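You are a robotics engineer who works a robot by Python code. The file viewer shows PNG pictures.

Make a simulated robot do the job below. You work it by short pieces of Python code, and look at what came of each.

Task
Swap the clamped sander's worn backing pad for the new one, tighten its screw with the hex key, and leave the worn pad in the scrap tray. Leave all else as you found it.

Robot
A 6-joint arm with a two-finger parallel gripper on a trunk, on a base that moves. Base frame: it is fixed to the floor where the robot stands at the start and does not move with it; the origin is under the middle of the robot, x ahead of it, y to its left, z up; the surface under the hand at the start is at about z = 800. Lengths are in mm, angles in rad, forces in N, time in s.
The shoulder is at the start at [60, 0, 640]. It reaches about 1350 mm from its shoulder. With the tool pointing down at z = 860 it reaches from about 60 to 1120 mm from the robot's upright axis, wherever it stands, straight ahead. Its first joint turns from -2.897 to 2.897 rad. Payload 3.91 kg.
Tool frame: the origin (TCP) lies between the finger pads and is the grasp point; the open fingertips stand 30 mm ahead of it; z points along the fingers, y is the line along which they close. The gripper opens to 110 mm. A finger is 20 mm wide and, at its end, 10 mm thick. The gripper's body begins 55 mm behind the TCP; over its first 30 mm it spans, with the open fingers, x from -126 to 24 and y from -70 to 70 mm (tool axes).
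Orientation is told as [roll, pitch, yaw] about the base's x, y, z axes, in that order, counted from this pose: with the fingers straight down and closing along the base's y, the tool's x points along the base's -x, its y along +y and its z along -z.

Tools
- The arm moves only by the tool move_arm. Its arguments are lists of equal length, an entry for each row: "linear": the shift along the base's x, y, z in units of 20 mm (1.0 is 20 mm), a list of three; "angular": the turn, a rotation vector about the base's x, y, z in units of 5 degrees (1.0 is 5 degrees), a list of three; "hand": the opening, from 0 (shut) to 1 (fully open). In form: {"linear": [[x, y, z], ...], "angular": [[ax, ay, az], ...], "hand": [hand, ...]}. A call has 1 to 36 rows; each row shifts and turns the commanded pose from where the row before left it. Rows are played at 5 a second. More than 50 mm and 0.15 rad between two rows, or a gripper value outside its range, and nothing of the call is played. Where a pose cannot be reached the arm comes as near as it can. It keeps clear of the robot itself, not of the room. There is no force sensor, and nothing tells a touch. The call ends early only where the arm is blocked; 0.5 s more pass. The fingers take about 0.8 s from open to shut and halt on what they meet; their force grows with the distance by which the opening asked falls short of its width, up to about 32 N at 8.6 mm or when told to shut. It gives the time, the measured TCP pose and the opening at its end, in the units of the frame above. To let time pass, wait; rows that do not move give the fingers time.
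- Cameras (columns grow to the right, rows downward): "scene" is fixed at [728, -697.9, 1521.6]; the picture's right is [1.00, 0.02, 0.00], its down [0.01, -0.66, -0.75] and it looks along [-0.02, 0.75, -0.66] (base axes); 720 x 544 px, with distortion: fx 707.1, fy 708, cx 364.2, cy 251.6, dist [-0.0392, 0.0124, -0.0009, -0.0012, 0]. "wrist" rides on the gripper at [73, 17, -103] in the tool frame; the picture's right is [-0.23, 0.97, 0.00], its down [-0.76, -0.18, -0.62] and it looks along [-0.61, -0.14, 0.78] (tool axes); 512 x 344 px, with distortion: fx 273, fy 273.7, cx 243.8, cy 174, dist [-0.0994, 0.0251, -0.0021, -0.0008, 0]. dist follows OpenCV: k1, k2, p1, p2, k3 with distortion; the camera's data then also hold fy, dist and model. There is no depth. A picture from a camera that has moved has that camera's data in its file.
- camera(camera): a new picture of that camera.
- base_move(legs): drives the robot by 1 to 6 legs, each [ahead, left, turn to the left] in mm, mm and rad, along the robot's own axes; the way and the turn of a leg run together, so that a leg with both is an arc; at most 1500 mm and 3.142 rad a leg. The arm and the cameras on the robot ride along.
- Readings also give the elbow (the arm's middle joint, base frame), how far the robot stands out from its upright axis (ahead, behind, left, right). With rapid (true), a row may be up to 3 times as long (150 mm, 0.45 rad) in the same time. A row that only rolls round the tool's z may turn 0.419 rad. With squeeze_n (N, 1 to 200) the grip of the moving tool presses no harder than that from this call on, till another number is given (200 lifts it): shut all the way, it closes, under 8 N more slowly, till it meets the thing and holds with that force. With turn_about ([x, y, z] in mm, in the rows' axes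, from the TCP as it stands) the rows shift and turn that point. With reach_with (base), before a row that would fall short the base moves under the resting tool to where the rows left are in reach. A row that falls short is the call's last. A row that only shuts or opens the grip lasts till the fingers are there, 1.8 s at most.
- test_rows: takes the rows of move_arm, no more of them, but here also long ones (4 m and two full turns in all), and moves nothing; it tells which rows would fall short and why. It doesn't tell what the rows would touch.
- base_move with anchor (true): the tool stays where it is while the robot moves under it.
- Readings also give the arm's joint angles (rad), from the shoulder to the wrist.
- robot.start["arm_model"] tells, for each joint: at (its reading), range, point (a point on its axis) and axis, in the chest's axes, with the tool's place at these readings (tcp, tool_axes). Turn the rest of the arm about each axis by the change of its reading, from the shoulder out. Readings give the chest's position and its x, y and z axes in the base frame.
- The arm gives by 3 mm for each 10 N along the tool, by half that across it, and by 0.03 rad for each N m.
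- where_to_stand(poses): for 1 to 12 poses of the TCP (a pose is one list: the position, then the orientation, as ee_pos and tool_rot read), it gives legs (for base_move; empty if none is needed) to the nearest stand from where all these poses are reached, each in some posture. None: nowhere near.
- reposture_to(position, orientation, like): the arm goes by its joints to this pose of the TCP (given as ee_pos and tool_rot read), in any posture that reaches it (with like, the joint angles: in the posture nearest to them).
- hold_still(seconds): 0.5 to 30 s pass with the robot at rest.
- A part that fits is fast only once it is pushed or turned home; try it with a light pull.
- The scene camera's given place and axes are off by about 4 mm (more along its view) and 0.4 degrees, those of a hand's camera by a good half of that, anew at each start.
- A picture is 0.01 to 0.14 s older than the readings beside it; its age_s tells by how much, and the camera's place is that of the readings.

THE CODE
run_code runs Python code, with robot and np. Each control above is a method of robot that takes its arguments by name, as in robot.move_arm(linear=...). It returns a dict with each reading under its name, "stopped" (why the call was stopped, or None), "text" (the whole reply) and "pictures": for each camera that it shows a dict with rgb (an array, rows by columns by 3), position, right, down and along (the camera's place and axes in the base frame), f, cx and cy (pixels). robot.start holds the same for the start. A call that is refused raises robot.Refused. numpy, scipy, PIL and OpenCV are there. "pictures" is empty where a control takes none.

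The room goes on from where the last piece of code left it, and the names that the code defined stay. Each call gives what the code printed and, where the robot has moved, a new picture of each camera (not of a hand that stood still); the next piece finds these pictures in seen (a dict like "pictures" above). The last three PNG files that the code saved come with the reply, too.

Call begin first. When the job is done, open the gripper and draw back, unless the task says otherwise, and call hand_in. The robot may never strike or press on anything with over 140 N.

Request:
begin()

```text
The code runs in /workdir/runs/start0.
time_s: 0.0
ee_pos: [590.7, -66.5, 1145.1]
tool_rot: [-0.001, 0.0, -0.001]
finger_gap: 110.0
joint angles: [0.126, -0.087, 0.0, 1.525, 0.0, 1.702, -0.126]
elbow: [54.8, 2.0, 1235.9]
robot x, y, heading: [-2.6, 1.2, -0.001]
stands out: [718.0, 305.0, 305.0, 305.0]
chest position: [61.7, -0.7, 638.8]
chest axes: [[1.0, 0.0, -0.0025], [0.0, 1.0, 0.0002], [0.0025, -0.0002, 1.0]]
at 0 s; pictures: scene, wrist
```

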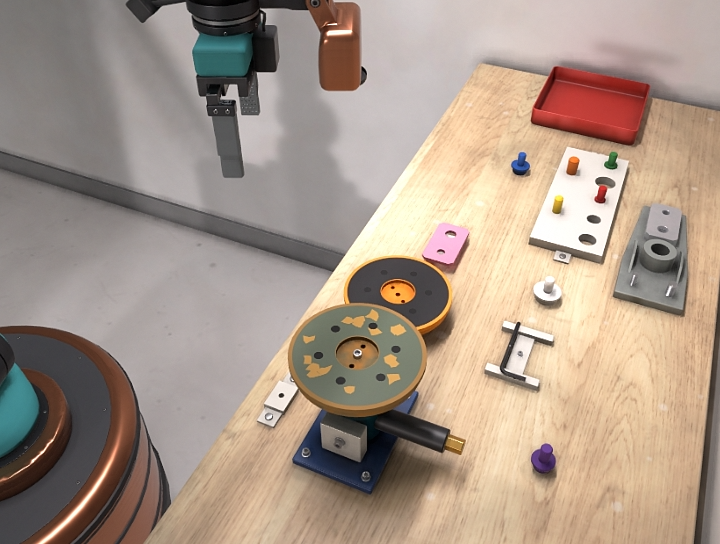

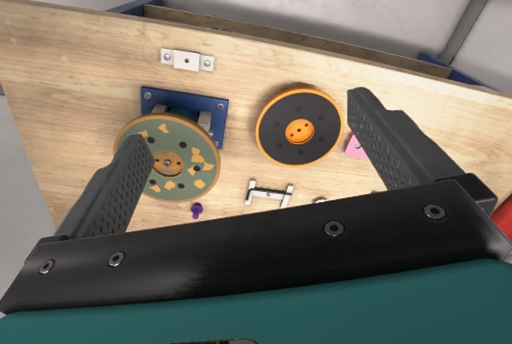

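```python
import cv2, json
from PIL import Image
s=robot.start
for k,v in s.items():
    if k!='pictures': print(k, v)
for c,p in s['pictures'].items():
    print(c,{k:v for k,v in p.items() if k!='rgb'})
def crop(img,x0,y0,x1,y1,sc,name):
    im=Image.fromarray(img).crop((x0,y0,x1,y1)); im=im.resize((int(im.width*sc),int(im.height*sc)),Image.LANCZOS); im.save(name)
crop(s['pictures']['scene']['rgb'],240,230,500,510,4,'a.png')
crop(s['pictures']['scene']['rgb'],400,40,720,420,3,'b.png')
crop(s['pictures']['wrist']['rgb'],100,30,380,230,4,'c.png')
```

```text
stopped None
text time_s: 0.0
ee_pos: [590.7, -66.5, 1145.1]
tool_rot: [-0.001, 0.0, -0.001]
finger_gap: 110.0
joint angles: [0.126, -0.087, 0.0, 1.525, 0.0, 1.702, -0.126]
elbow: [54.8, 2.0, 1235.9]
robot x, y, heading: [-2.6, 1.2, -0.001]
stands out: [718.0, 305.0, 305.0, 305.0]
chest position: [61.7, -0.7, 638.8]
chest axes: [[1.0, 0.0, -0.0025], [0.0, 1.0, 0.0002], [0.0025, -0.0002, 1.0]]
time_s 0.0
ee_pos [590.7, -66.5, 1145.1]
tool_rot [-0.001, 0.0, -0.001]
finger_gap 110.0
joint angles [0.126, -0.087, 0.0, 1.525, 0.0, 1.702, -0.126]
elbow [54.8, 2.0, 1235.9]
robot x, y, heading [-2.6, 1.2, -0.001]
stands out [718.0, 305.0, 305.0, 305.0]
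chest position [61.7, -0.7, 638.8]
chest axes [[1.0, 0.0, -0.0025], [0.0, 1.0, 0.0002], [0.0025, -0.0002, 1.0]]
arm_model {'at': [0.12619, -0.08709, 0.0, 1.52559, 0.00035, 1.70135, -0.12584], 'range': [[-2.86234, 2.86234], [-1.46608, 2.05949], [0.0, 0.0], [0.03491, 2.56563], [-2.86234, 2.86234], [-2.00713, 2.00713], [-3.00197, 3.00197]], 'point': [[-1.3, 0.1, -149.3], [-1.6, 0.1, 0.7], [-17.4, 2.1, 177.8], [-8.6, 0.9, 595.2], [157.4, -20.1, 664.6], [523.2, -66.6, 714.6], [523.5, -66.6, 644.6]], 'axis': [[0.0025, -0.0002, -1.0], [0.1259, 0.992, 0.0001], [0.0, 0.0, 0.0], [0.1259, 0.992, 0.0001], [0.983, -0.1248, 0.1344], [0.1259, 0.992, 0.0004], [0.0043, -0.0002, -1.0]], 'slides': [False, False, False, False, False, False, False], 'tcp': [524.1, -66.6, 509.6], 'tool_axes': [[-1.0, 0.0004, -0.0043], [0.0004, 1.0, -0.0002], [0.0043, -0.0002, -1.0]]}
scene {'position': array([ 728. , -697.9, 1521.6]), 'right': array([0.9998, 0.0215, 0.    ]), 'down': array([ 0.0142, -0.6604, -0.7508]), 'along': array([-0.0161,  0.7506, -0.6606]), 'f': 707.1, 'cx': 364.2, 'cy': 251.6, 'fy': 708.0, 'dist': array([-0.0392,  0.0124, -0.0009, -0.0012,  0.    ]), 'model': 'radial', 'age_s': 0.038}
wrist {'position': array([ 517.5,  -49.8, 1249.2]), 'right': array([2.273e-01, 9.739e-01, 1.000e-04]), 'down': array([ 0.7619, -0.1779,  0.6228]), 'along': array([ 0.6066, -0.1415, -0.7823]), 'f': 273.0, 'cx': 243.8, 'cy': 174.0, 'fy': 273.7, 'dist': array([-0.0994,  0.0251, -0.0021, -0.0008,  0.    ]), 'model': 'radial', 'age_s': 0.042}
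at 0 s; pictures: a.png, b.png, c.png
```

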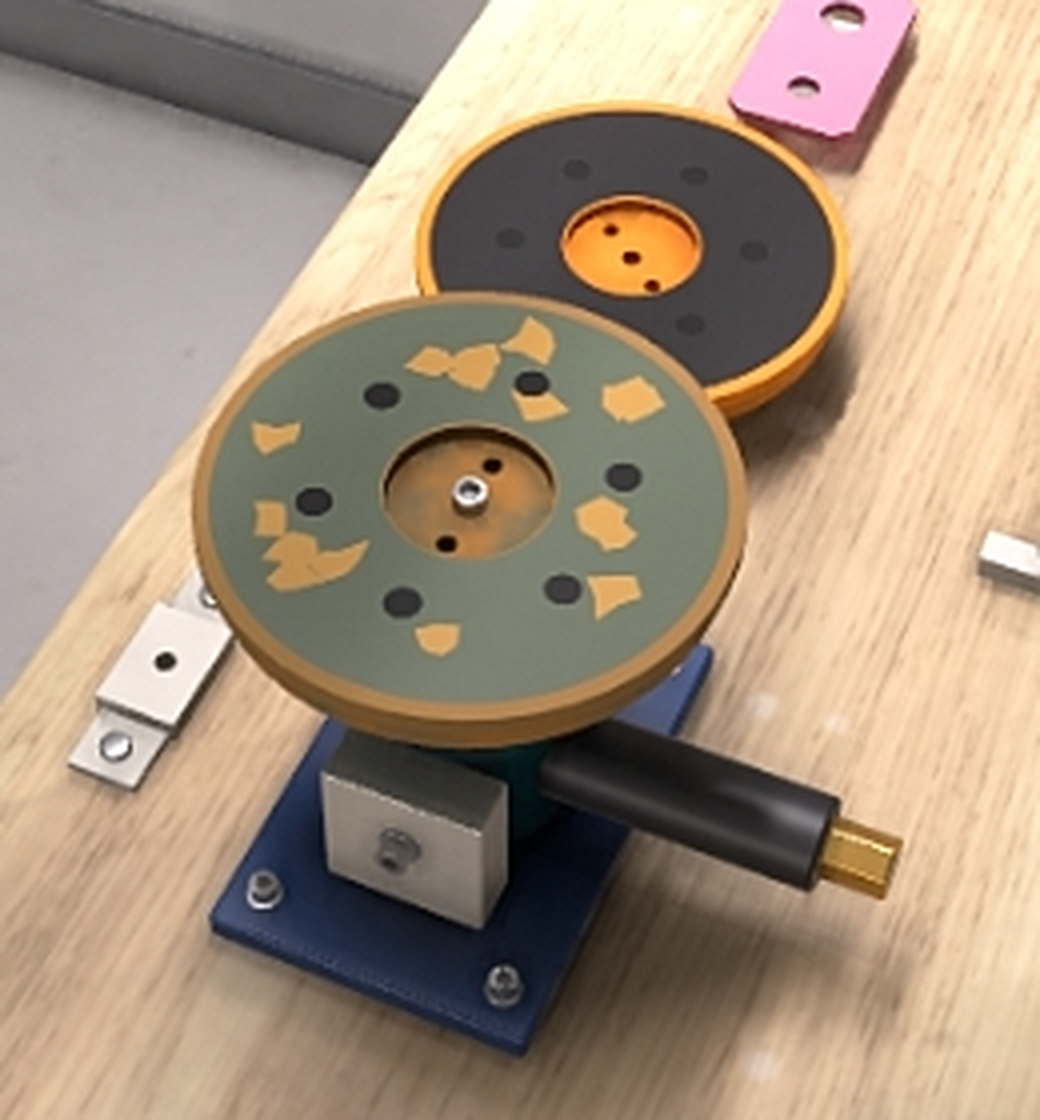

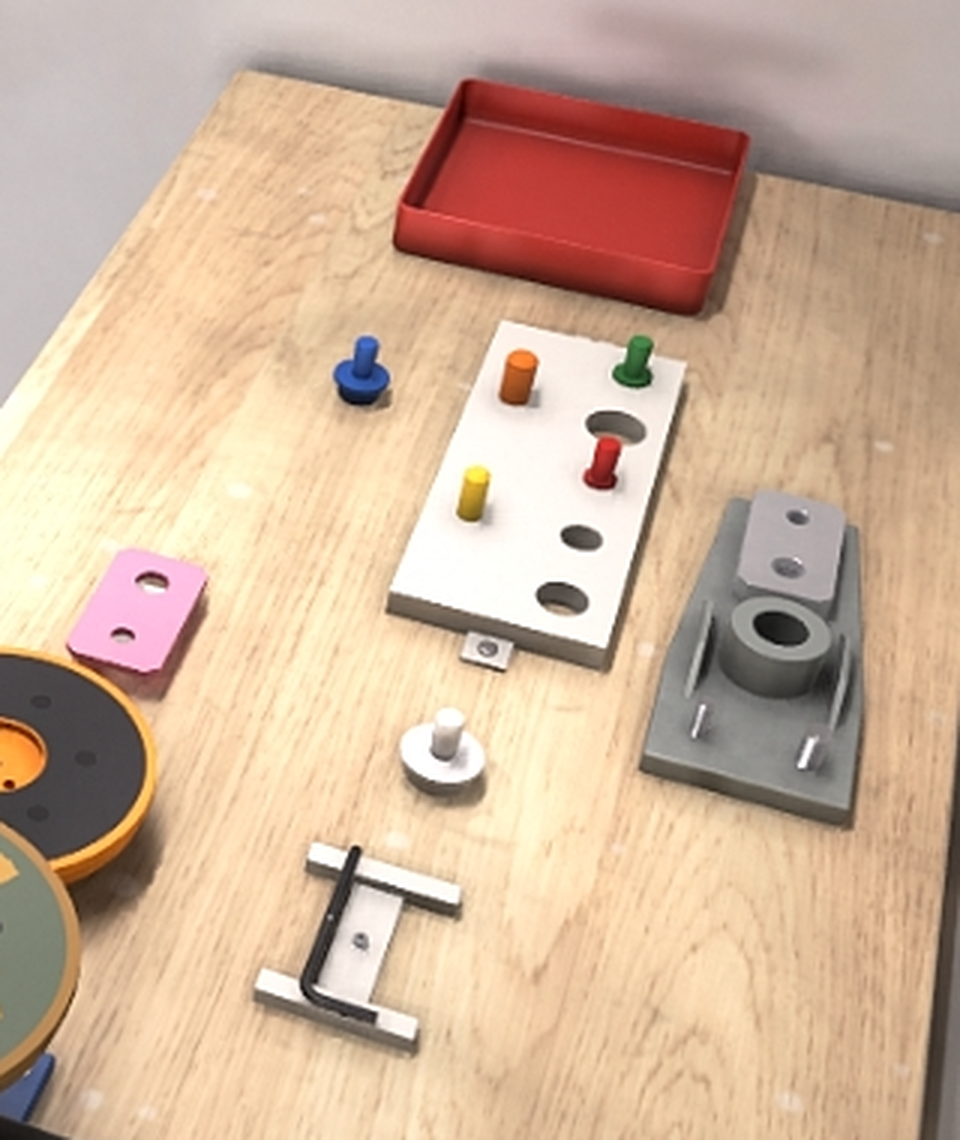

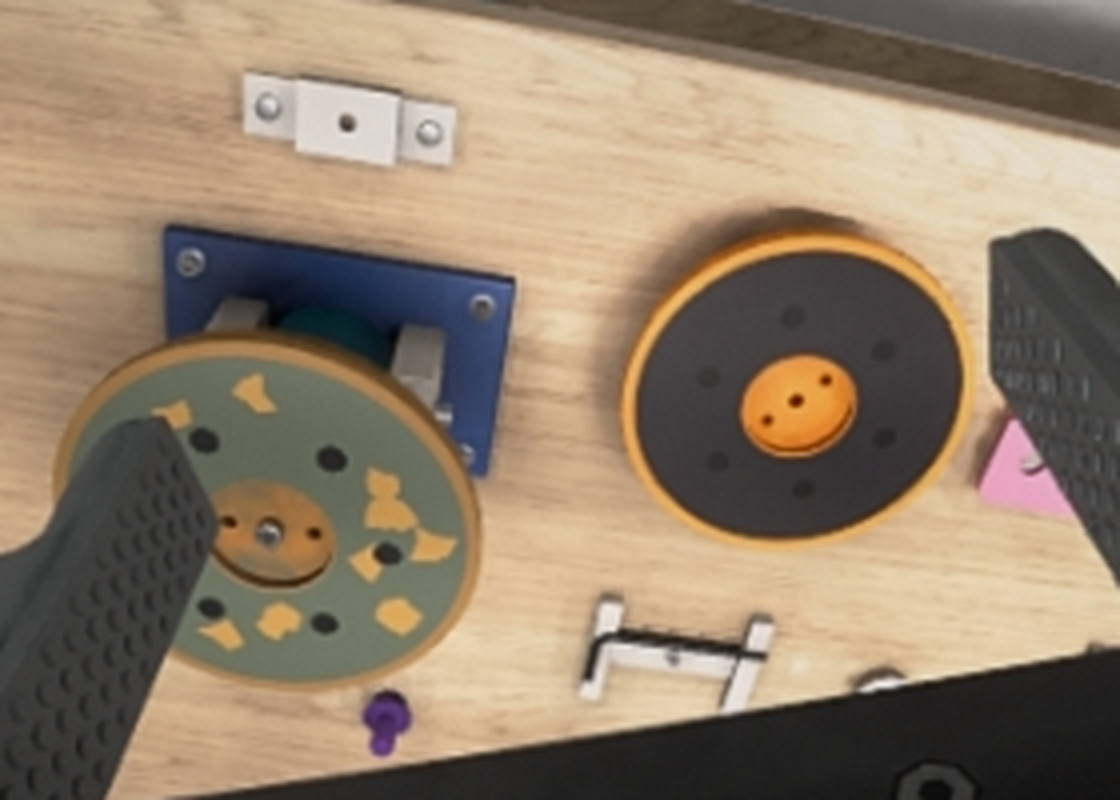

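```python
import time
from scipy.spatial.transform import Rotation as Rot
from scipy.optimize import least_squares
np.set_printoptions(precision=2,suppress=True,linewidth=150)
def Kof(p): return np.array([[p['f'],0,p['cx']],[0,p['fy'],p['cy']],[0,0,1.]])
def Rof(p):
    M=np.array([p['right'],p['down'],p['along']],float); u,_,vt=np.linalg.svd(M); return u@vt
def ray(p,uv):
    n=cv2.undistortPointsIter(np.array(uv,float).reshape(-1,1,2),Kof(p),np.array(p['dist'],float),None,None,(3,50,1e-9)).reshape(-1,2)
    d=np.c_[n,np.ones(len(n))]@Rof(p); d/=np.linalg.norm(d,axis=1)[:,None]
    return d[0] if np.ndim(uv)==1 else d
def proj(p,X):
    X=np.array(X,float); c=(X.reshape(-1,3)-p['position'])@Rof(p).T
    uv,_=cv2.projectPoints(c,np.zeros(3),np.zeros(3),Kof(p),np.array(p['dist'],float))
    uv=uv.reshape(-1,2); return uv[0] if X.ndim==1 else uv
def onz(p,uv,z):
    d=ray(p,uv); o=np.array(p['position'])
    t=(z-o[2])/d[...,2]; return o+d*np.asarray(t)[...,None]
def tri(obs):
    A=np.zeros((3,3));b=np.zeros(3)
    for p,uv in obs:
        d=ray(p,uv);M=np.eye(3)-np.outer(d,d);A+=M;b+=M@p['position']
    X=np.linalg.solve(A,b)
    return X,[np.round(proj(p,X)-uv,1) for p,uv in obs]
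S0=s['pictures']['scene'];W0=s['pictures']['wrist']
a=lambda x,y:(240+x/4-.5,230+y/4-.5); b=lambda x,y:(400+x/3-.5,40+y/3-.5); c=lambda x,y:(100+x/4-.5,30+y/4-.5)
for n,u,v in [('screw',a(469,490),c(269,535)),('h1',a(492,465),c(314,534)),('h2',a(446,544),c(229,523)),('newc',a(631,257),c(796,401)),('n1',a(611,230),c(826,380)),('n2',a(652,286),c(767,420)),('park',a(165,661),c(347,122)),('keyend',b(356,850),c(766,657)),('keybend',b(308,990),c(603,638)),('restscrew',b(361,941),c(675,658)),('basebolt',a(262,886),c(190,262))]:
    print(n,*tri([(S0,u),(W0,v)]))
```

```text
screw [ 709.78 -204.65  945.58] [array([ 0.3, -0.2]), array([-0.2, -0.2])]
h1 [ 715.81 -191.39  940.77] [array([ 0.5, -0.3]), array([-0.3, -0.3])]
h2 [ 704.41 -218.97  940.75] [array([ 0.5, -0.3]), array([-0.3, -0.4])]
newc [759.14 -11.86 843.33] [array([ 0.6, -0.5]), array([-0.4, -0.5])]
n1 [752.39   1.68 842.75] [array([ 0.6, -0.5]), array([-0.4, -0.5])]
n2 [766.02 -24.98 842.7 ] [array([ 0.6, -0.5]), array([-0.4, -0.5])]
park [ 614.27 -164.01  815.43] [array([ 0.4, -0.1]), array([-0.2, -0.3])]
keyend [922.72 -41.9  821.58] [array([ 0.6, -0.7]), array([-0.4, -0.5])]
keybend [ 890.65 -123.32  821.37] [array([ 0.3, -0.3]), array([-0.2, -0.2])]
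restscrew [919.   -89.79 814.69] [array([ 0.5, -0.5]), array([-0.3, -0.4])]
basebolt [ 651.04 -245.95  819.93] [array([ 0.2, -0.1]), array([-0.1, -0.1])]
at 0 s; pictures: none, as the robot has not moved
```

```python
for z in (945,950):
    P=onz(S0,[a(193,510),a(747,505),a(470,293),a(470,718)],z); print(P, np.linalg.norm(P[0]-P[1]),np.linalg.norm(P[2]-P[3]))
    P=onz(S0,[a(384,490),a(556,490)],z); print(np.linalg.norm(P[0]-P[1]))
P=onz(S0,[a(416,255),a(849,255)],850); print(P, np.linalg.norm(P[0]-P[1]))
print('tray',onz(S0,[b(398,208),b(468,80),b(750,135),b(712,272)],840), onz(S0,[b(396,245),b(700,312)],800))
print('table',onz(S0,[(480,64),(720,108),(147,540),(700,540)],800))
R0=np.diag([-1.,1,-1])
def Rtool(rpy): return Rot.from_euler('xyz',rpy).as_matrix()@R0
print(Rtool(s['tool_rot'])@np.array([73,17,-103])+s['ee_pos'])
r=robot.test_rows(linear=[[0,0,0]],angular=[[0,0,0]],hand=[1]); print(r)
```

```text
[[ 636.79 -212.88  945.  ]
 [ 783.24 -208.06  945.  ]
 [ 707.62 -131.12  945.  ]
 [ 711.91 -277.79  945.  ]] 146.52825811529001 146.7376022997568
45.75316977110069
[[ 637.58 -217.09  950.  ]
 [ 782.76 -212.31  950.  ]
 [ 707.79 -136.04  950.  ]
 [ 712.05 -281.44  950.  ]] 145.2576349960107 145.46516384762563
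45.35642011994651
[[685.54 -20.23 850.  ]
 [831.55 -17.19 850.  ]] 146.03941177638654
tray [[1022.21  493.89  840.  ]
 [1099.48  671.84  840.  ]
 [1276.26  598.14  840.  ]
 [1202.92  422.7   840.  ]] [[1030.56  515.97  800.  ]
 [1210.24  440.61  800.  ]]
table [[ 954.27  757.45  800.  ]
 [1426.2   579.33  800.  ]
 [ 489.82 -346.46  800.  ]
 [1079.04 -335.88  800.  ]]
[ 517.72  -49.32 1248.08]
{'stopped': None, 'text': 'every row is in reach', 'every row is in reach': '', 'pictures': {}}
at 0 s; pictures: scene, wrist
```

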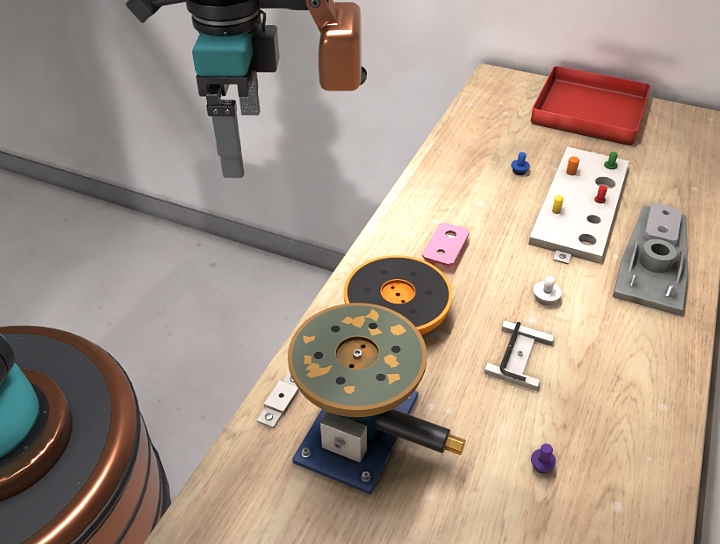

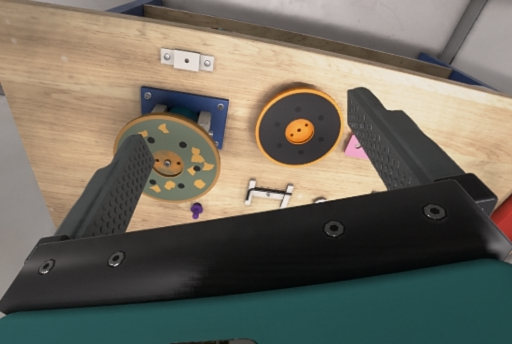

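```python
import pickle
class St: pass
st=St(); st.p=np.array(s['ee_pos'],float); st.R=Rtool([0,0,0])@np.eye(3); st.R=Rtool(s['tool_rot']); st.h=1.0; st.last=s
LOG=[]
def Rz(d): return Rot.from_euler('z',d,degrees=True).as_matrix()
def Rx(d): return Rot.from_euler('x',d,degrees=True).as_matrix()
def Ry(d): return Rot.from_euler('y',d,degrees=True).as_matrix()
def Rax(ax,d): ax=np.array(ax,float); return Rot.from_rotvec(ax/np.linalg.norm(ax)*np.radians(d)).as_matrix()
def rows_for(poses,p0=None,R0_=None):
    p=st.p.copy() if p0 is None else p0; R=st.R.copy() if R0_ is None else R0_; L=[];A=[];H=[]
    for q,Q,h in poses:
        L.append(((q-p)/20).tolist()); A.append((Rot.from_matrix(Q@R.T).as_rotvec()/np.radians(5)).tolist()); H.append(float(h)); p=q;R=Q
    return L,A,H
def interp(p0,Ra,p1,Rb,h,step=30,astep=6):
    rv=Rot.from_matrix(Rb@Ra.T).as_rotvec()
    n=int(max(1,np.ceil(np.linalg.norm(p1-p0)/step),np.ceil(np.degrees(np.linalg.norm(rv))/astep)))
    return [(p0+(p1-p0)*i/n,Rot.from_rotvec(rv*i/n).as_matrix()@Ra,h) for i in range(1,n+1)]
def rec(r):
    st.last=r; st.mp=np.array(r['ee_pos'],float); st.mR=Rtool(r['tool_rot'])
    for c_,p in r['pictures'].items():
        p['tp']=st.mp.copy(); p['tR']=st.mR.copy(); p['gap']=r['finger_gap']; p['cp']=st.p.copy(); p['cR']=st.R.copy()
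    if r['pictures']:
        LOG.append(r['pictures'])
        if 'wrist' in r['pictures']: st.W=r['pictures']['wrist']
        if 'scene' in r['pictures']: st.S=r['pictures']['scene']
def report(r):
    e=Rot.from_matrix(st.mR@st.R.T).as_rotvec()
    print('t',r['time_s'],'pos',st.mp,'err',st.mp-st.p,'aerr(deg)',np.degrees(e),'gap',r['finger_gap'],'q',r['joint angles'],'STOP:'+str(r['stopped']) if r['stopped'] else '', 'log',len(LOG)-1)
def play(poses,quiet=False,**kw):
    r=None
    for i in range(0,len(poses),36):
        ch=poses[i:i+36]; L,A,H=rows_for(ch)
        r=robot.move_arm(linear=L,angular=A,hand=H,**kw)
        st.p=ch[-1][0].copy(); st.R=ch[-1][1].copy(); st.h=ch[-1][2]
        rec(r)
        if r['stopped']:
            report(r); print(r['text']); st.p=st.mp.copy(); st.R=st.mR.copy(); raise RuntimeError('stopped')
    if not quiet: report(r)
    return r
def go(p=None,R=None,h=None,step=30,astep=6,quiet=False,**kw):
    p=st.p if p is None else np.array(p,float); R=st.R if R is None else R; h=st.h if h is None else h
    return play(interp(st.p,st.R,p,R,h,step,astep),quiet,**kw)
def test(wps):
    L,A,H=rows_for([(np.array(p,float),R,st.h) for p,R in wps]); return robot.test_rows(linear=L,angular=A,hand=H)['text']
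def zoom(p,uv,hw,sc,name=None,hh=None):
    hh=hh or hw
    M=np.array([[sc,0,(hw-uv[0])*sc],[0,sc,(hh-uv[1])*sc]],float)
    im=cv2.warpAffine(p['rgb'],M,(int(2*hw*sc),int(2*hh*sc)),flags=cv2.INTER_CUBIC)
    if name: Image.fromarray(im).save(name)
    return im
def big(p,name,sc=2.5): crop(p['rgb'],0,0,p['rgb'].shape[1],p['rgb'].shape[0],sc,name)
r=go([700,-205,1020],R0)
big(st.W,'a.png')
print({k:v for k,v in r.items() if k not in('pictures','text')})
```

```text
t 2.9 pos [ 699.  -205.9 1022.3] err [-1.  -0.9  2.3] aerr(deg) [-0.06  0.11 -0.06] gap 110.0 q [0.312, 0.122, 0.0, 1.518, 0.0, 1.499, -0.312]  log -1
Traceback (most recent call last):
  File "code4", line 54, in <module>
    big(st.W,'a.png')
        ^^^^
AttributeError: 'St' object has no attribute 'W'
at 3 s; pictures: scene, wrist
```

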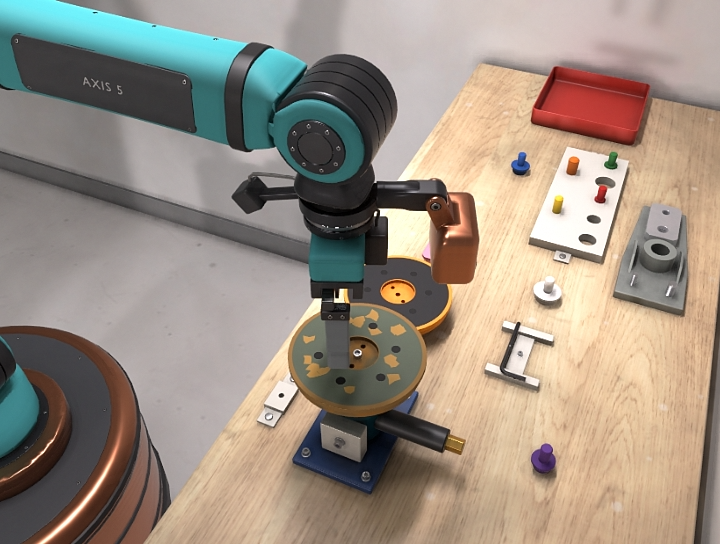

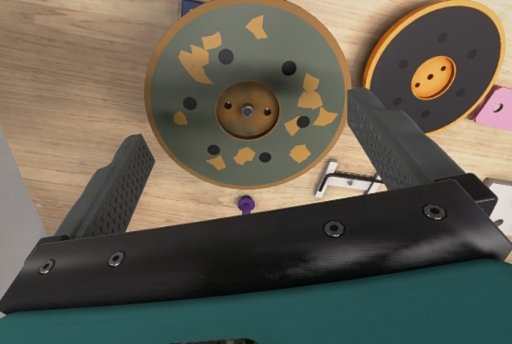

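```python
r=robot.camera(camera='wrist')
print({k:v for k,v in r.items() if k not in('pictures',)}, r['pictures'].keys())
print({k:v for k,v in r['pictures']['wrist'].items() if k!='rgb'})
print({k:v for k,v in seen['wrist'].items() if k!='rgb'})
r=robot.hold_still(seconds=0.5); print(r['text'])
```

```text
{'stopped': None, 'text': 'taken', 'taken': ''} dict_keys(['wrist'])
{'position': array([ 626.1, -189.7, 1126.1]), 'right': array([ 0.23,  0.97, -0.  ]), 'down': array([ 0.76, -0.18,  0.62]), 'along': array([ 0.6 , -0.14, -0.78]), 'f': 273.0, 'cx': 243.8, 'cy': 174.0, 'fy': 273.7, 'dist': array([-0.1 ,  0.03, -0.  , -0.  ,  0.  ]), 'model': 'radial', 'age_s': 0.039}
{'position': array([ 626.1, -189.7, 1126.1]), 'right': array([ 0.23,  0.97, -0.  ]), 'down': array([ 0.76, -0.18,  0.62]), 'along': array([ 0.6 , -0.14, -0.78]), 'f': 273.0, 'cx': 243.8, 'cy': 174.0, 'fy': 273.7, 'dist': array([-0.1 ,  0.03, -0.  , -0.  ,  0.  ]), 'model': 'radial', 'age_s': 0.039}
time_s: 3.4
ee_pos: [699.0, -205.9, 1022.3]
tool_rot: [0.001, 0.002, -0.001]
finger_gap: 110.0
joint angles: [0.312, 0.122, 0.0, 1.518, 0.0, 1.499, -0.312]
elbow: [172.6, -35.1, 1223.9]
robot x, y, heading: [-2.6, 1.2, -0.001]
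stands out: [827.0, 305.0, 305.0, 305.0]
chest position: [62.8, -1.3, 639.8]
chest axes: [[1.0, 0.0, -0.0035], [0.0, 1.0, 0.0008], [0.0035, -0.0008, 1.0]]
at 3 s; pictures: scene, wrist
```

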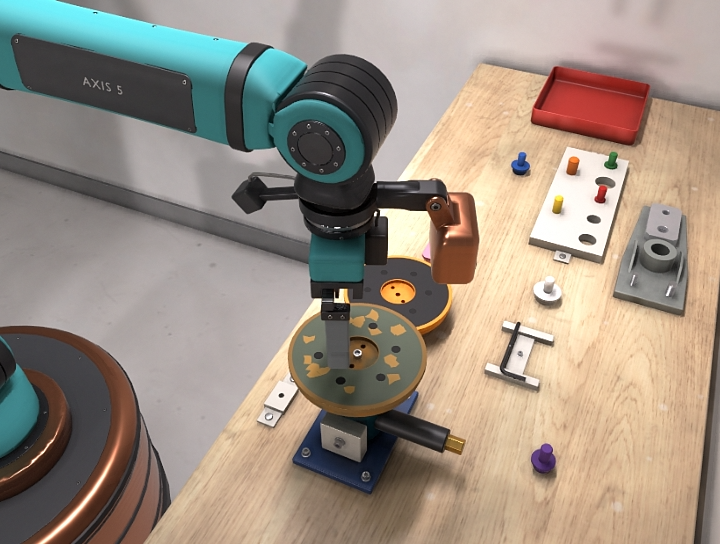

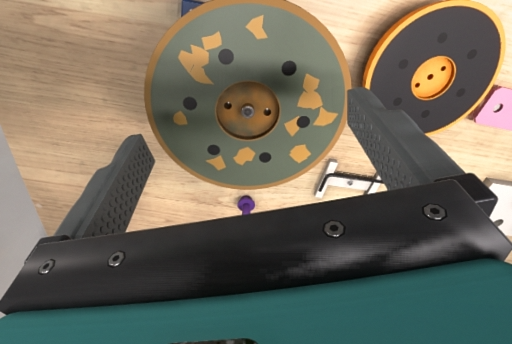

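```python
V=[]
def snap(cam='wrist',n=3,tag=''):
    ims=[]
    for i in range(n):
        p=robot.camera(camera=cam)['pictures'][cam]; ims.append(p['rgb'].astype(np.float32))
    p=dict(p); p['rgb']=np.clip(np.mean(ims,0)+.5,0,255).astype(np.uint8)
    p['tp']=st.mp.copy(); p['tR']=st.mR.copy(); p['cp']=st.p.copy(); p['cR']=st.R.copy(); p['gap']=st.last['finger_gap']; p['cam']=cam; p['tag']=tag; p['q']=st.last['joint angles']; p['id']=len(V)
    V.append(p)
    if cam=='wrist': st.W=p
    else: st.S=p
    return p
def report(r):
    e=Rot.from_matrix(st.mR@st.R.T).as_rotvec()
    print('t',r['time_s'],'pos',st.mp,'err',st.mp-st.p,'aerr',np.degrees(e),'gap',r['finger_gap'],'q',r['joint angles'],'STOP:'+str(r['stopped']) if r['stopped'] else '')
snap(); 
go([720,-210,995],R0); p=snap(); zoom(p,proj(p,[710,-205,943]),50,10,'a.png')
go([900,-90,1000],R0); snap()
go([910,-90,900],R0); p=snap(); big(p,'b.png')
go([900,-60,1000],R0); go([770,-12,1000]); snap(); go([765,-12,930]); p=snap(); big(p,'c.png')
print(len(V))
```

```text
t 4.3 pos [ 718.8 -210.8  997.6] err [-1.2 -0.8  2.6] aerr [ 0.11  0.23 -0.  ] gap 110.0 q [0.311, 0.157, 0.0, 1.522, 0.0, 1.463, -0.311] 
t 6.5 pos [ 898.   -89.5 1001.7] err [-2.   0.5  1.7] aerr [ 0.06  0.11 -0.  ] gap 110.0 q [0.106, 0.431, 0.0, 1.127, 0.0, 1.58, -0.106] 
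t 7.8 pos [908.3 -90.3 898.2] err [-1.7 -0.3 -1.8] aerr [ 0.06  0.11 -0.  ] gap 110.0 q [0.106, 0.452, 0.0, 1.283, 0.0, 1.403, -0.105] 
t 9.0 pos [897.2 -59.9 999.1] err [-2.8  0.1 -0.9] aerr [-0.06 -0.    0.06] gap 110.0 q [0.072, 0.426, 0.0, 1.141, 0.0, 1.571, -0.072] 
t 11.1 pos [ 768.1  -12.1 1002.6] err [-1.9 -0.1  2.6] aerr [-0.06  0.11  0.06] gap 110.0 q [0.016, 0.185, 0.0, 1.478, 0.0, 1.477, -0.016] 
t 12.1 pos [762.7 -11.5 933.5] err [-2.3  0.5  3.5] aerr [-0.06  0.11  0.06] gap 110.0 q [0.017, 0.185, 0.0, 1.604, 0.0, 1.351, -0.017] 
6
at 12 s; pictures: scene, wrist, a.png, b.png, c.png
```

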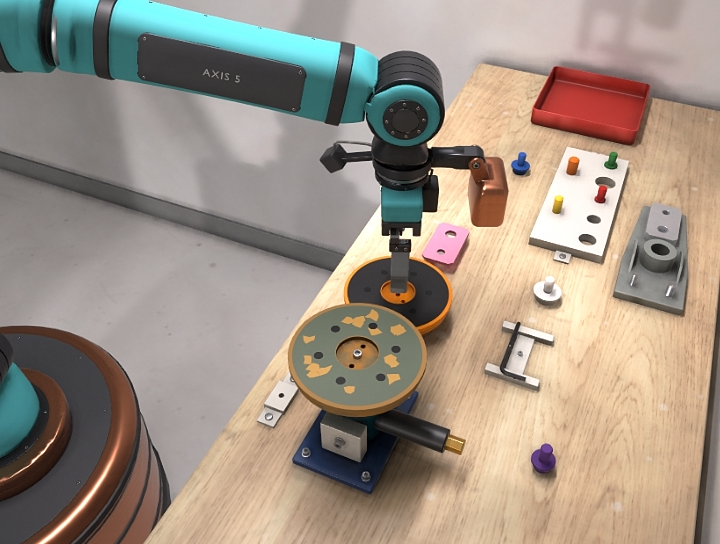

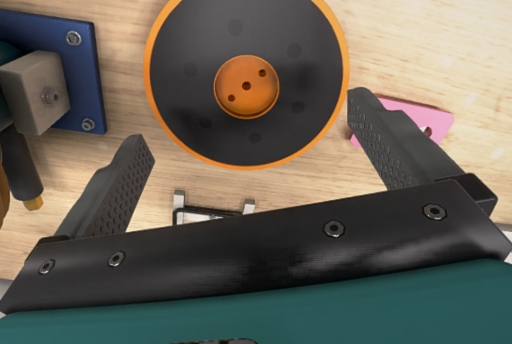

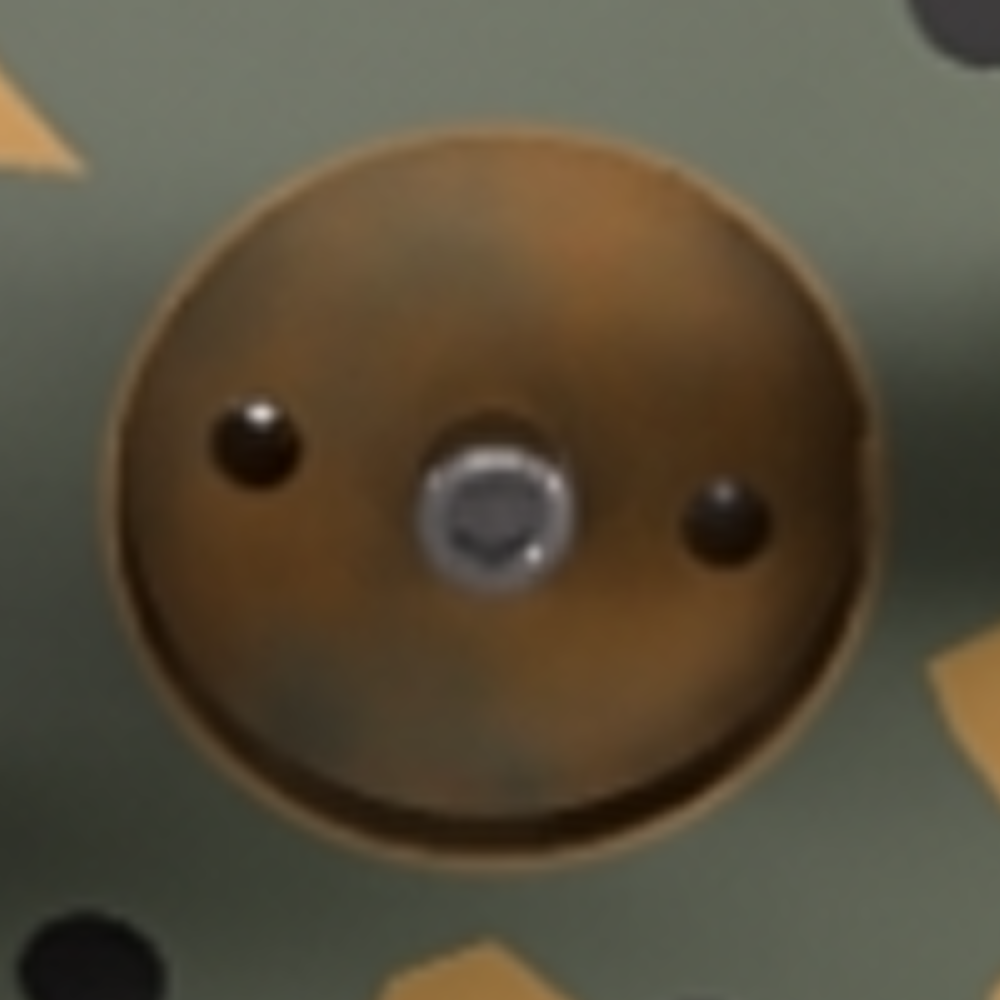

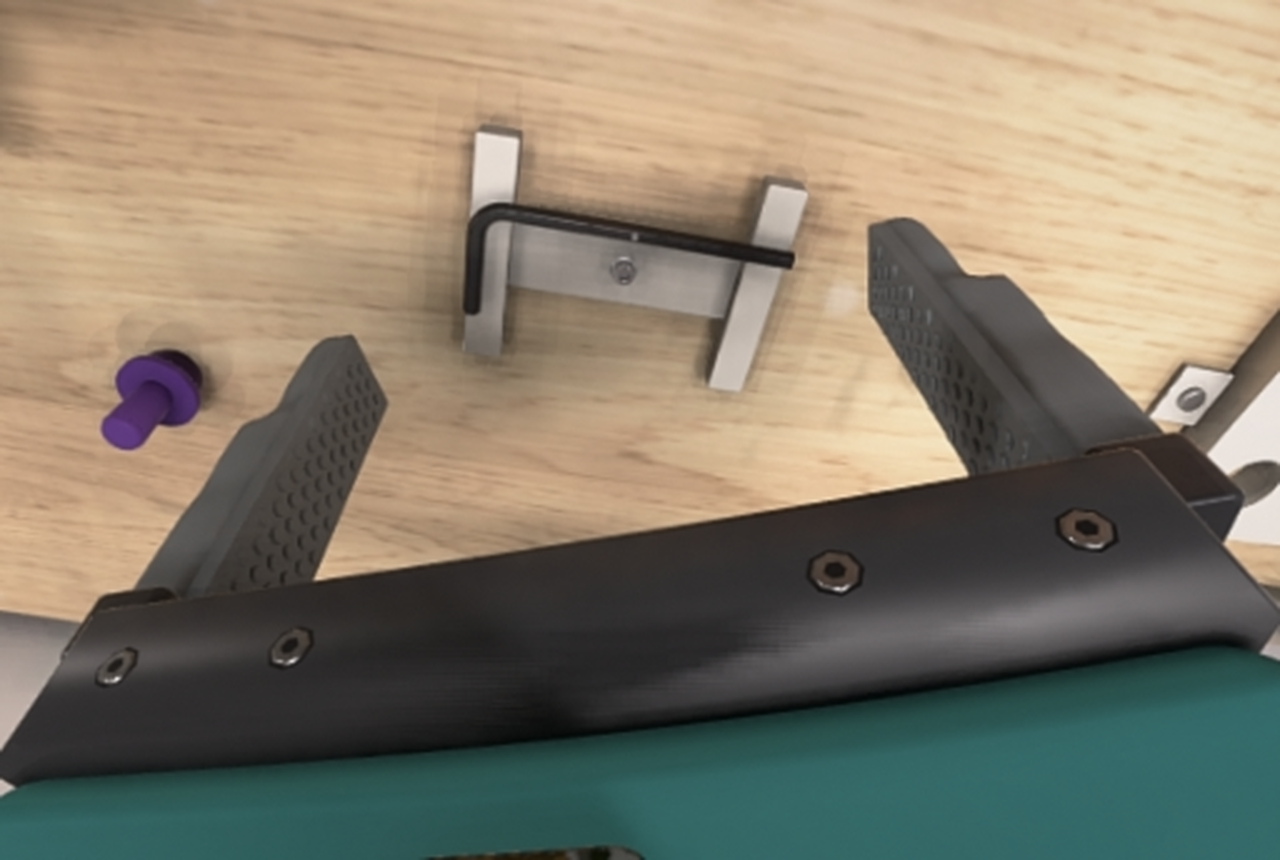

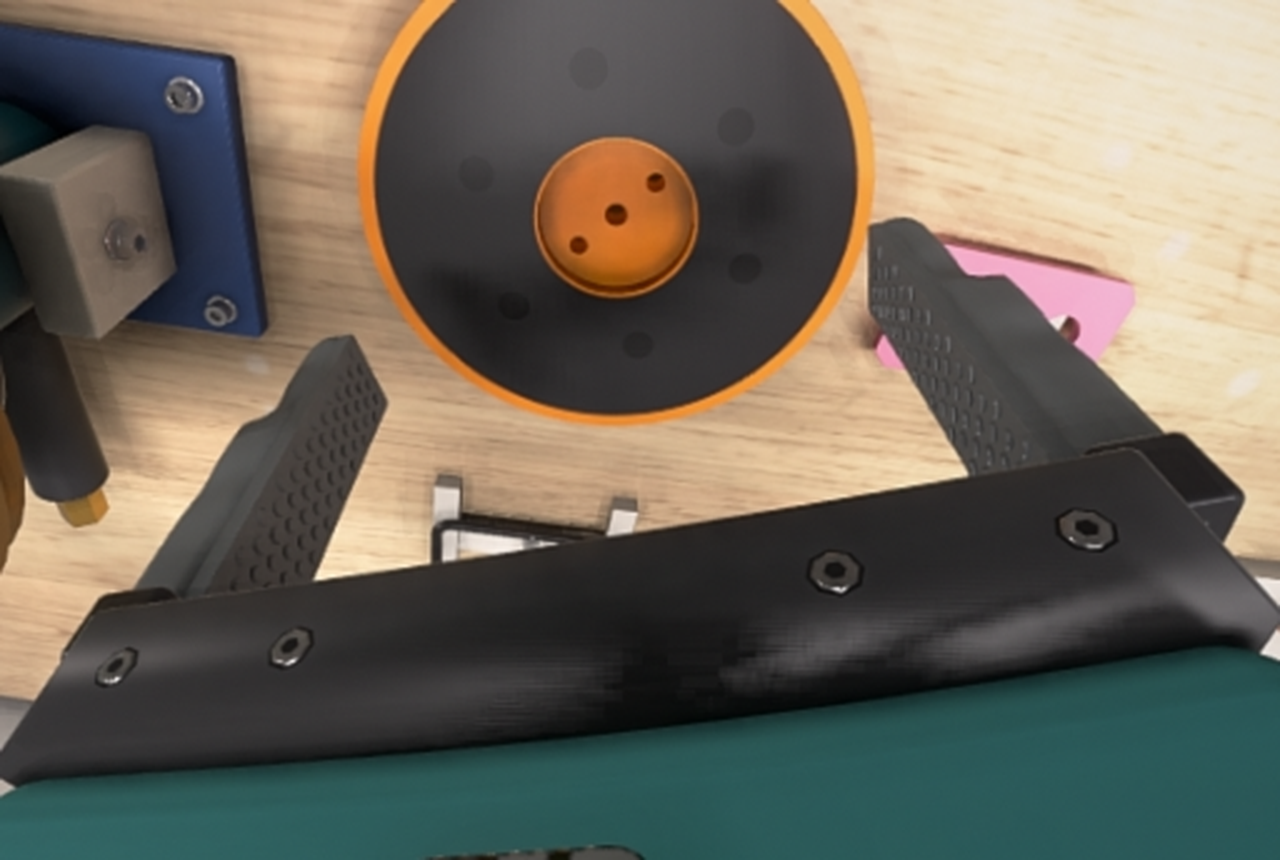

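```python
def T(yaw=0,tilt=0,roll=0):
    # yaw about base z; tilt>0: fingers point ahead (camera side down); roll about heading axis
    return Rz(yaw)@Rx(roll)@Ry(-tilt)@R0
print(T(0,45)[:,2])
print(test([([620,-60,1000],T(0,20)),([560,-130,930],T(-15,45)),([570,-130,890],T(-15,50))]))
go([620,-60,1010],T(0,20)); snap()
go([560,-140,930],T(-15,45)); snap()
go([575,-150,880],T(-15,55)); p=snap(); big(p,'a.png'); snap('scene')
go([560,-100,900],T(-15,55)); go([610,30,860],T(-10,55)); p=snap(); big(p,'b.png')
```

```text
[ 0.71  0.   -0.71]
every row is in reach
t 13.9 pos [ 619.7  -59.7 1011.8] err [-0.3  0.3  1.8] aerr [0.22 0.23 0.14] gap 110.0 q [0.124, -0.173, 0.0, 1.874, 0.051, 1.1, -0.14] 
t 15.4 pos [ 557.8 -139.3  931.7] err [-2.2  0.7  1.7] aerr [-0.05  0.27  0.04] gap 110.0 q [0.281, -0.353, 0.0, 2.255, 0.033, 0.459, -0.045] 
t 16.3 pos [ 573.6 -151.4  880.9] err [-1.4 -1.4  0.9] aerr [-0.11 -0.03  0.19] gap 110.0 q [0.297, -0.312, 0.0, 2.379, 0.251, 0.115, -0.272] 
t 17.4 pos [558.3 -99.9 900.5] err [-1.7  0.1  0.5] aerr [-0.18  0.1   0.11] gap 110.0 q [0.166, -0.379, 0.0, 2.382, -0.421, 0.194, 0.464] 
t 19.1 pos [605.8  29.  860.4] err [-4.2 -1.   0.4] aerr [0.17 0.02 0.21] gap 110.0 q [-0.152, -0.26, 0.0, 2.379, -1.255, 0.278, 1.436]
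at 19 s; pictures: scene, wrist, a.png, b.png
```

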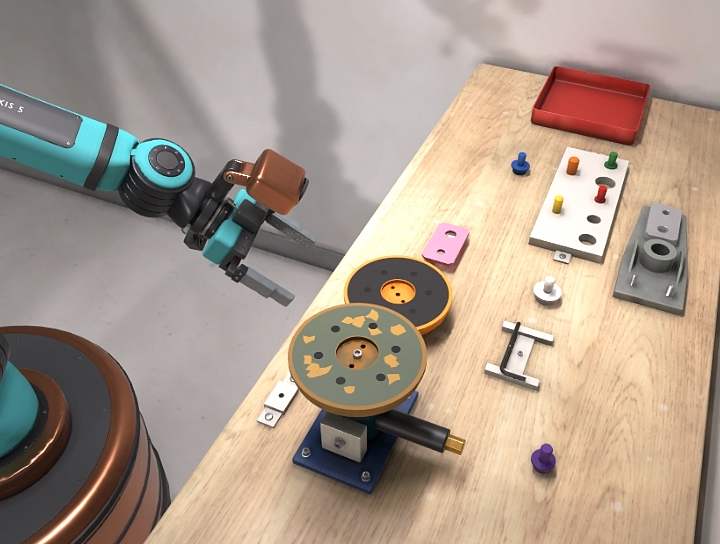

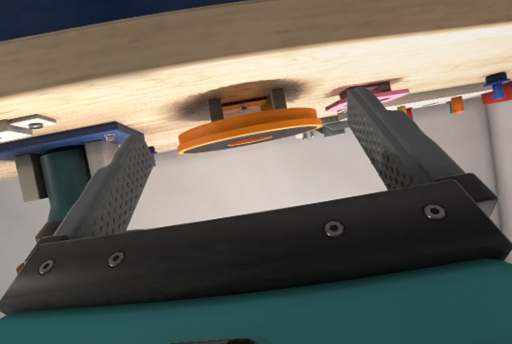

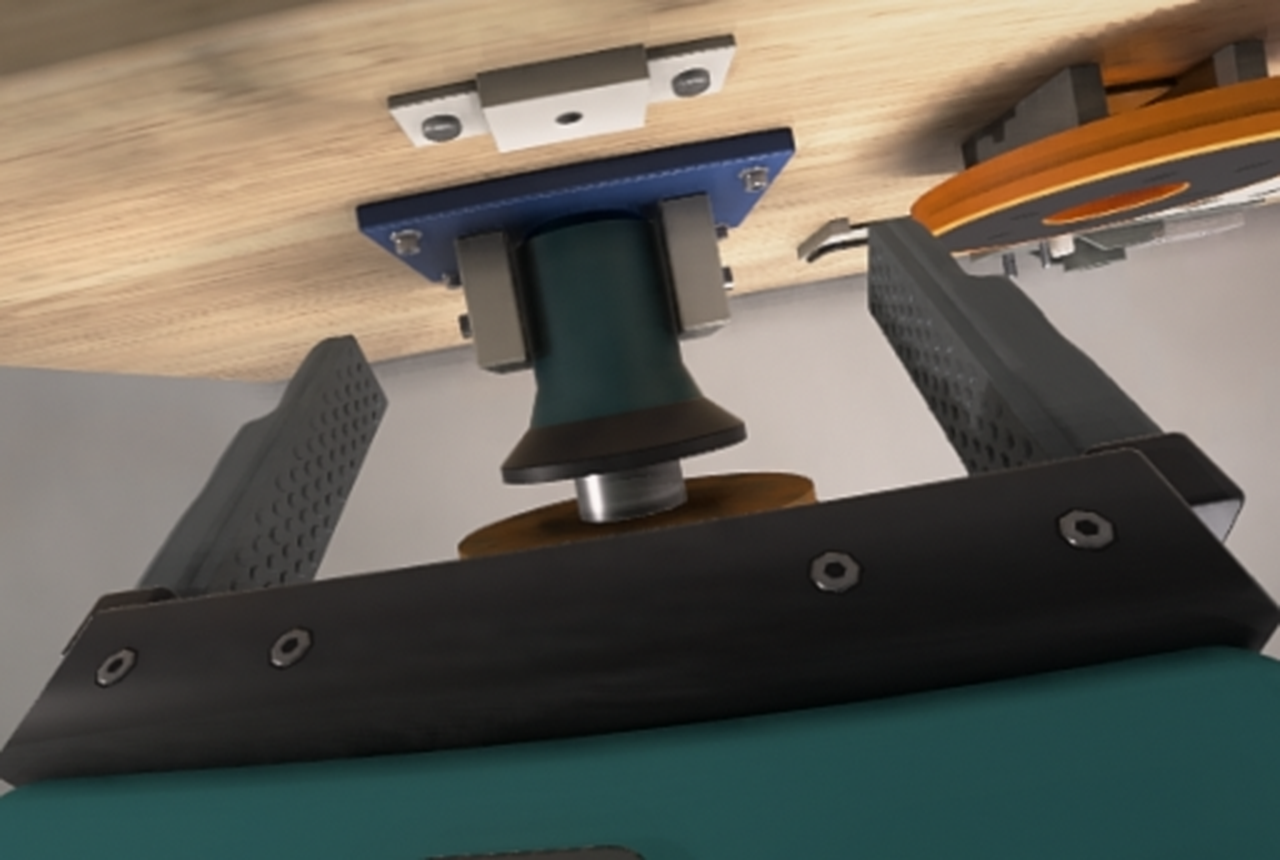

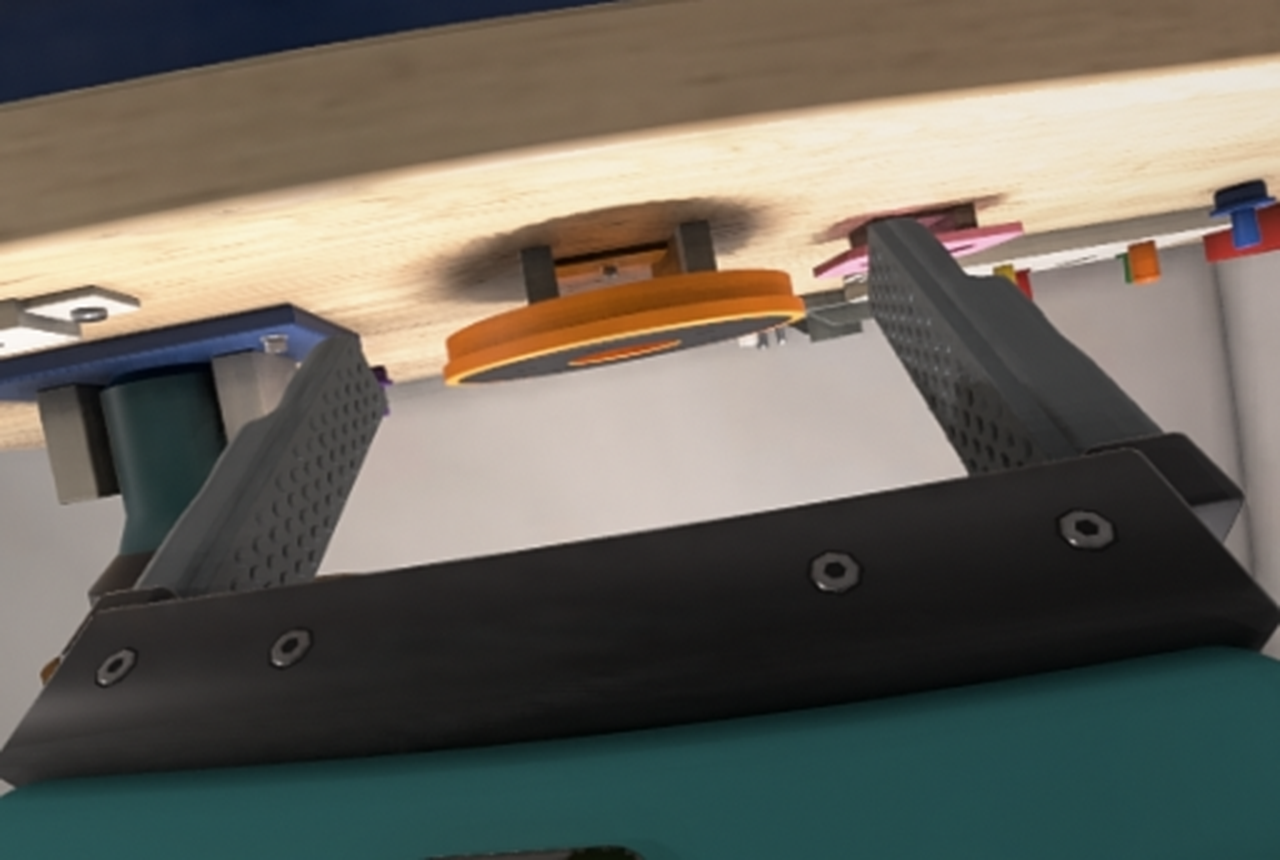

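```python
def flip(p,box,sc,name):
    im=Image.fromarray(p['rgb']).crop(box); im=im.resize((int(im.width*sc),int(im.height*sc)),Image.LANCZOS).rotate(180); im.save(name)
flip(st.W,(160,60,350,170),6,'b.png')
go([560,-100,900],T(-15,50)); go([580,-160,920],T(-15,50)); p=snap(); flip(p,(130,60,390,230),4.5,'a.png')
go([600,-160,980],T(-15,35)); snap()
go([640,-170,1030],T(-15,15)); snap()
go([620,-165,1020],T(0,0)); snap()
for yaw in (-45,-90,45,90):
    go([710,-205,1030],T(yaw,0),quiet=True); snap()
go([710,-205,1030],T(0,0,25)); snap()
go([710,-205,1030],T(0,0,-25)); snap()
go([740,-205,1060],T(0,-15,0)); snap()
go([800,-100,1060],T(0,0,0)); snap()
```

```text
t 20.6 pos [559.2 -98.4 902.2] err [-0.8  1.6  2.2] aerr [ 0.18  0.11 -0.07] gap 110.0 q [0.169, -0.367, 0.0, 2.346, -0.237, 0.3, 0.288] 
t 21.7 pos [ 578.1 -159.3  921.3] err [-1.9  0.7  1.3] aerr [0.15 0.12 0.01] gap 110.0 q [0.316, -0.316, 0.0, 2.272, 0.133, 0.318, -0.159] 
t 22.9 pos [ 597.  -160.9  981.1] err [-3.  -0.9  1.1] aerr [ 0.12 -0.1  -0.08] gap 110.0 q [0.298, -0.253, 0.0, 2.046, 0.037, 0.737, -0.054] 
t 24.9 pos [ 638.3 -170.6 1031.6] err [-1.7 -0.6  1.6] aerr [ 0.3  -0.15 -0.15] gap 110.0 q [0.29, -0.082, 0.0, 1.742, 0.014, 1.216, -0.028] 
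t 26.2 pos [ 617.5 -165.9 1022.3] err [-2.5 -0.9  2.3] aerr [ 0.11 -0.23  0.11] gap 110.0 q [0.29, -0.028, 0.0, 1.691, 0.003, 1.473, -0.291] 
t 41.4 pos [ 707.3 -207.6 1031.4] err [-2.7 -2.6  1.4] aerr [ 0.27 -0.11  0.11] gap 110.0 q [0.428, 0.19, 0.0, 1.45, 0.403, 1.679, -0.421] 
t 43.7 pos [ 709.4 -204.6 1029.9] err [-0.6  0.4 -0.1] aerr [ 0.25 -0.06 -0.11] gap 110.0 q [0.183, 0.101, 0.0, 1.562, -0.433, 1.407, -0.124] 
t 45.2 pos [ 736.7 -205.2 1060.7] err [-3.3 -0.2  0.7] aerr [ 0.22 -0.22  0.28] gap 110.0 q [0.276, 0.279, 0.0, 1.257, -0.068, 1.852, -0.291] 
t 46.7 pos [ 798.6 -101.8 1059.6] err [-1.4 -1.8 -0.4] aerr [-0.11  0.11  0.29] gap 110.0 q [0.138, 0.258, 0.0, 1.276, -0.002, 1.606, -0.141]
at 47 s; pictures: scene, wrist, b.png, a.png
```

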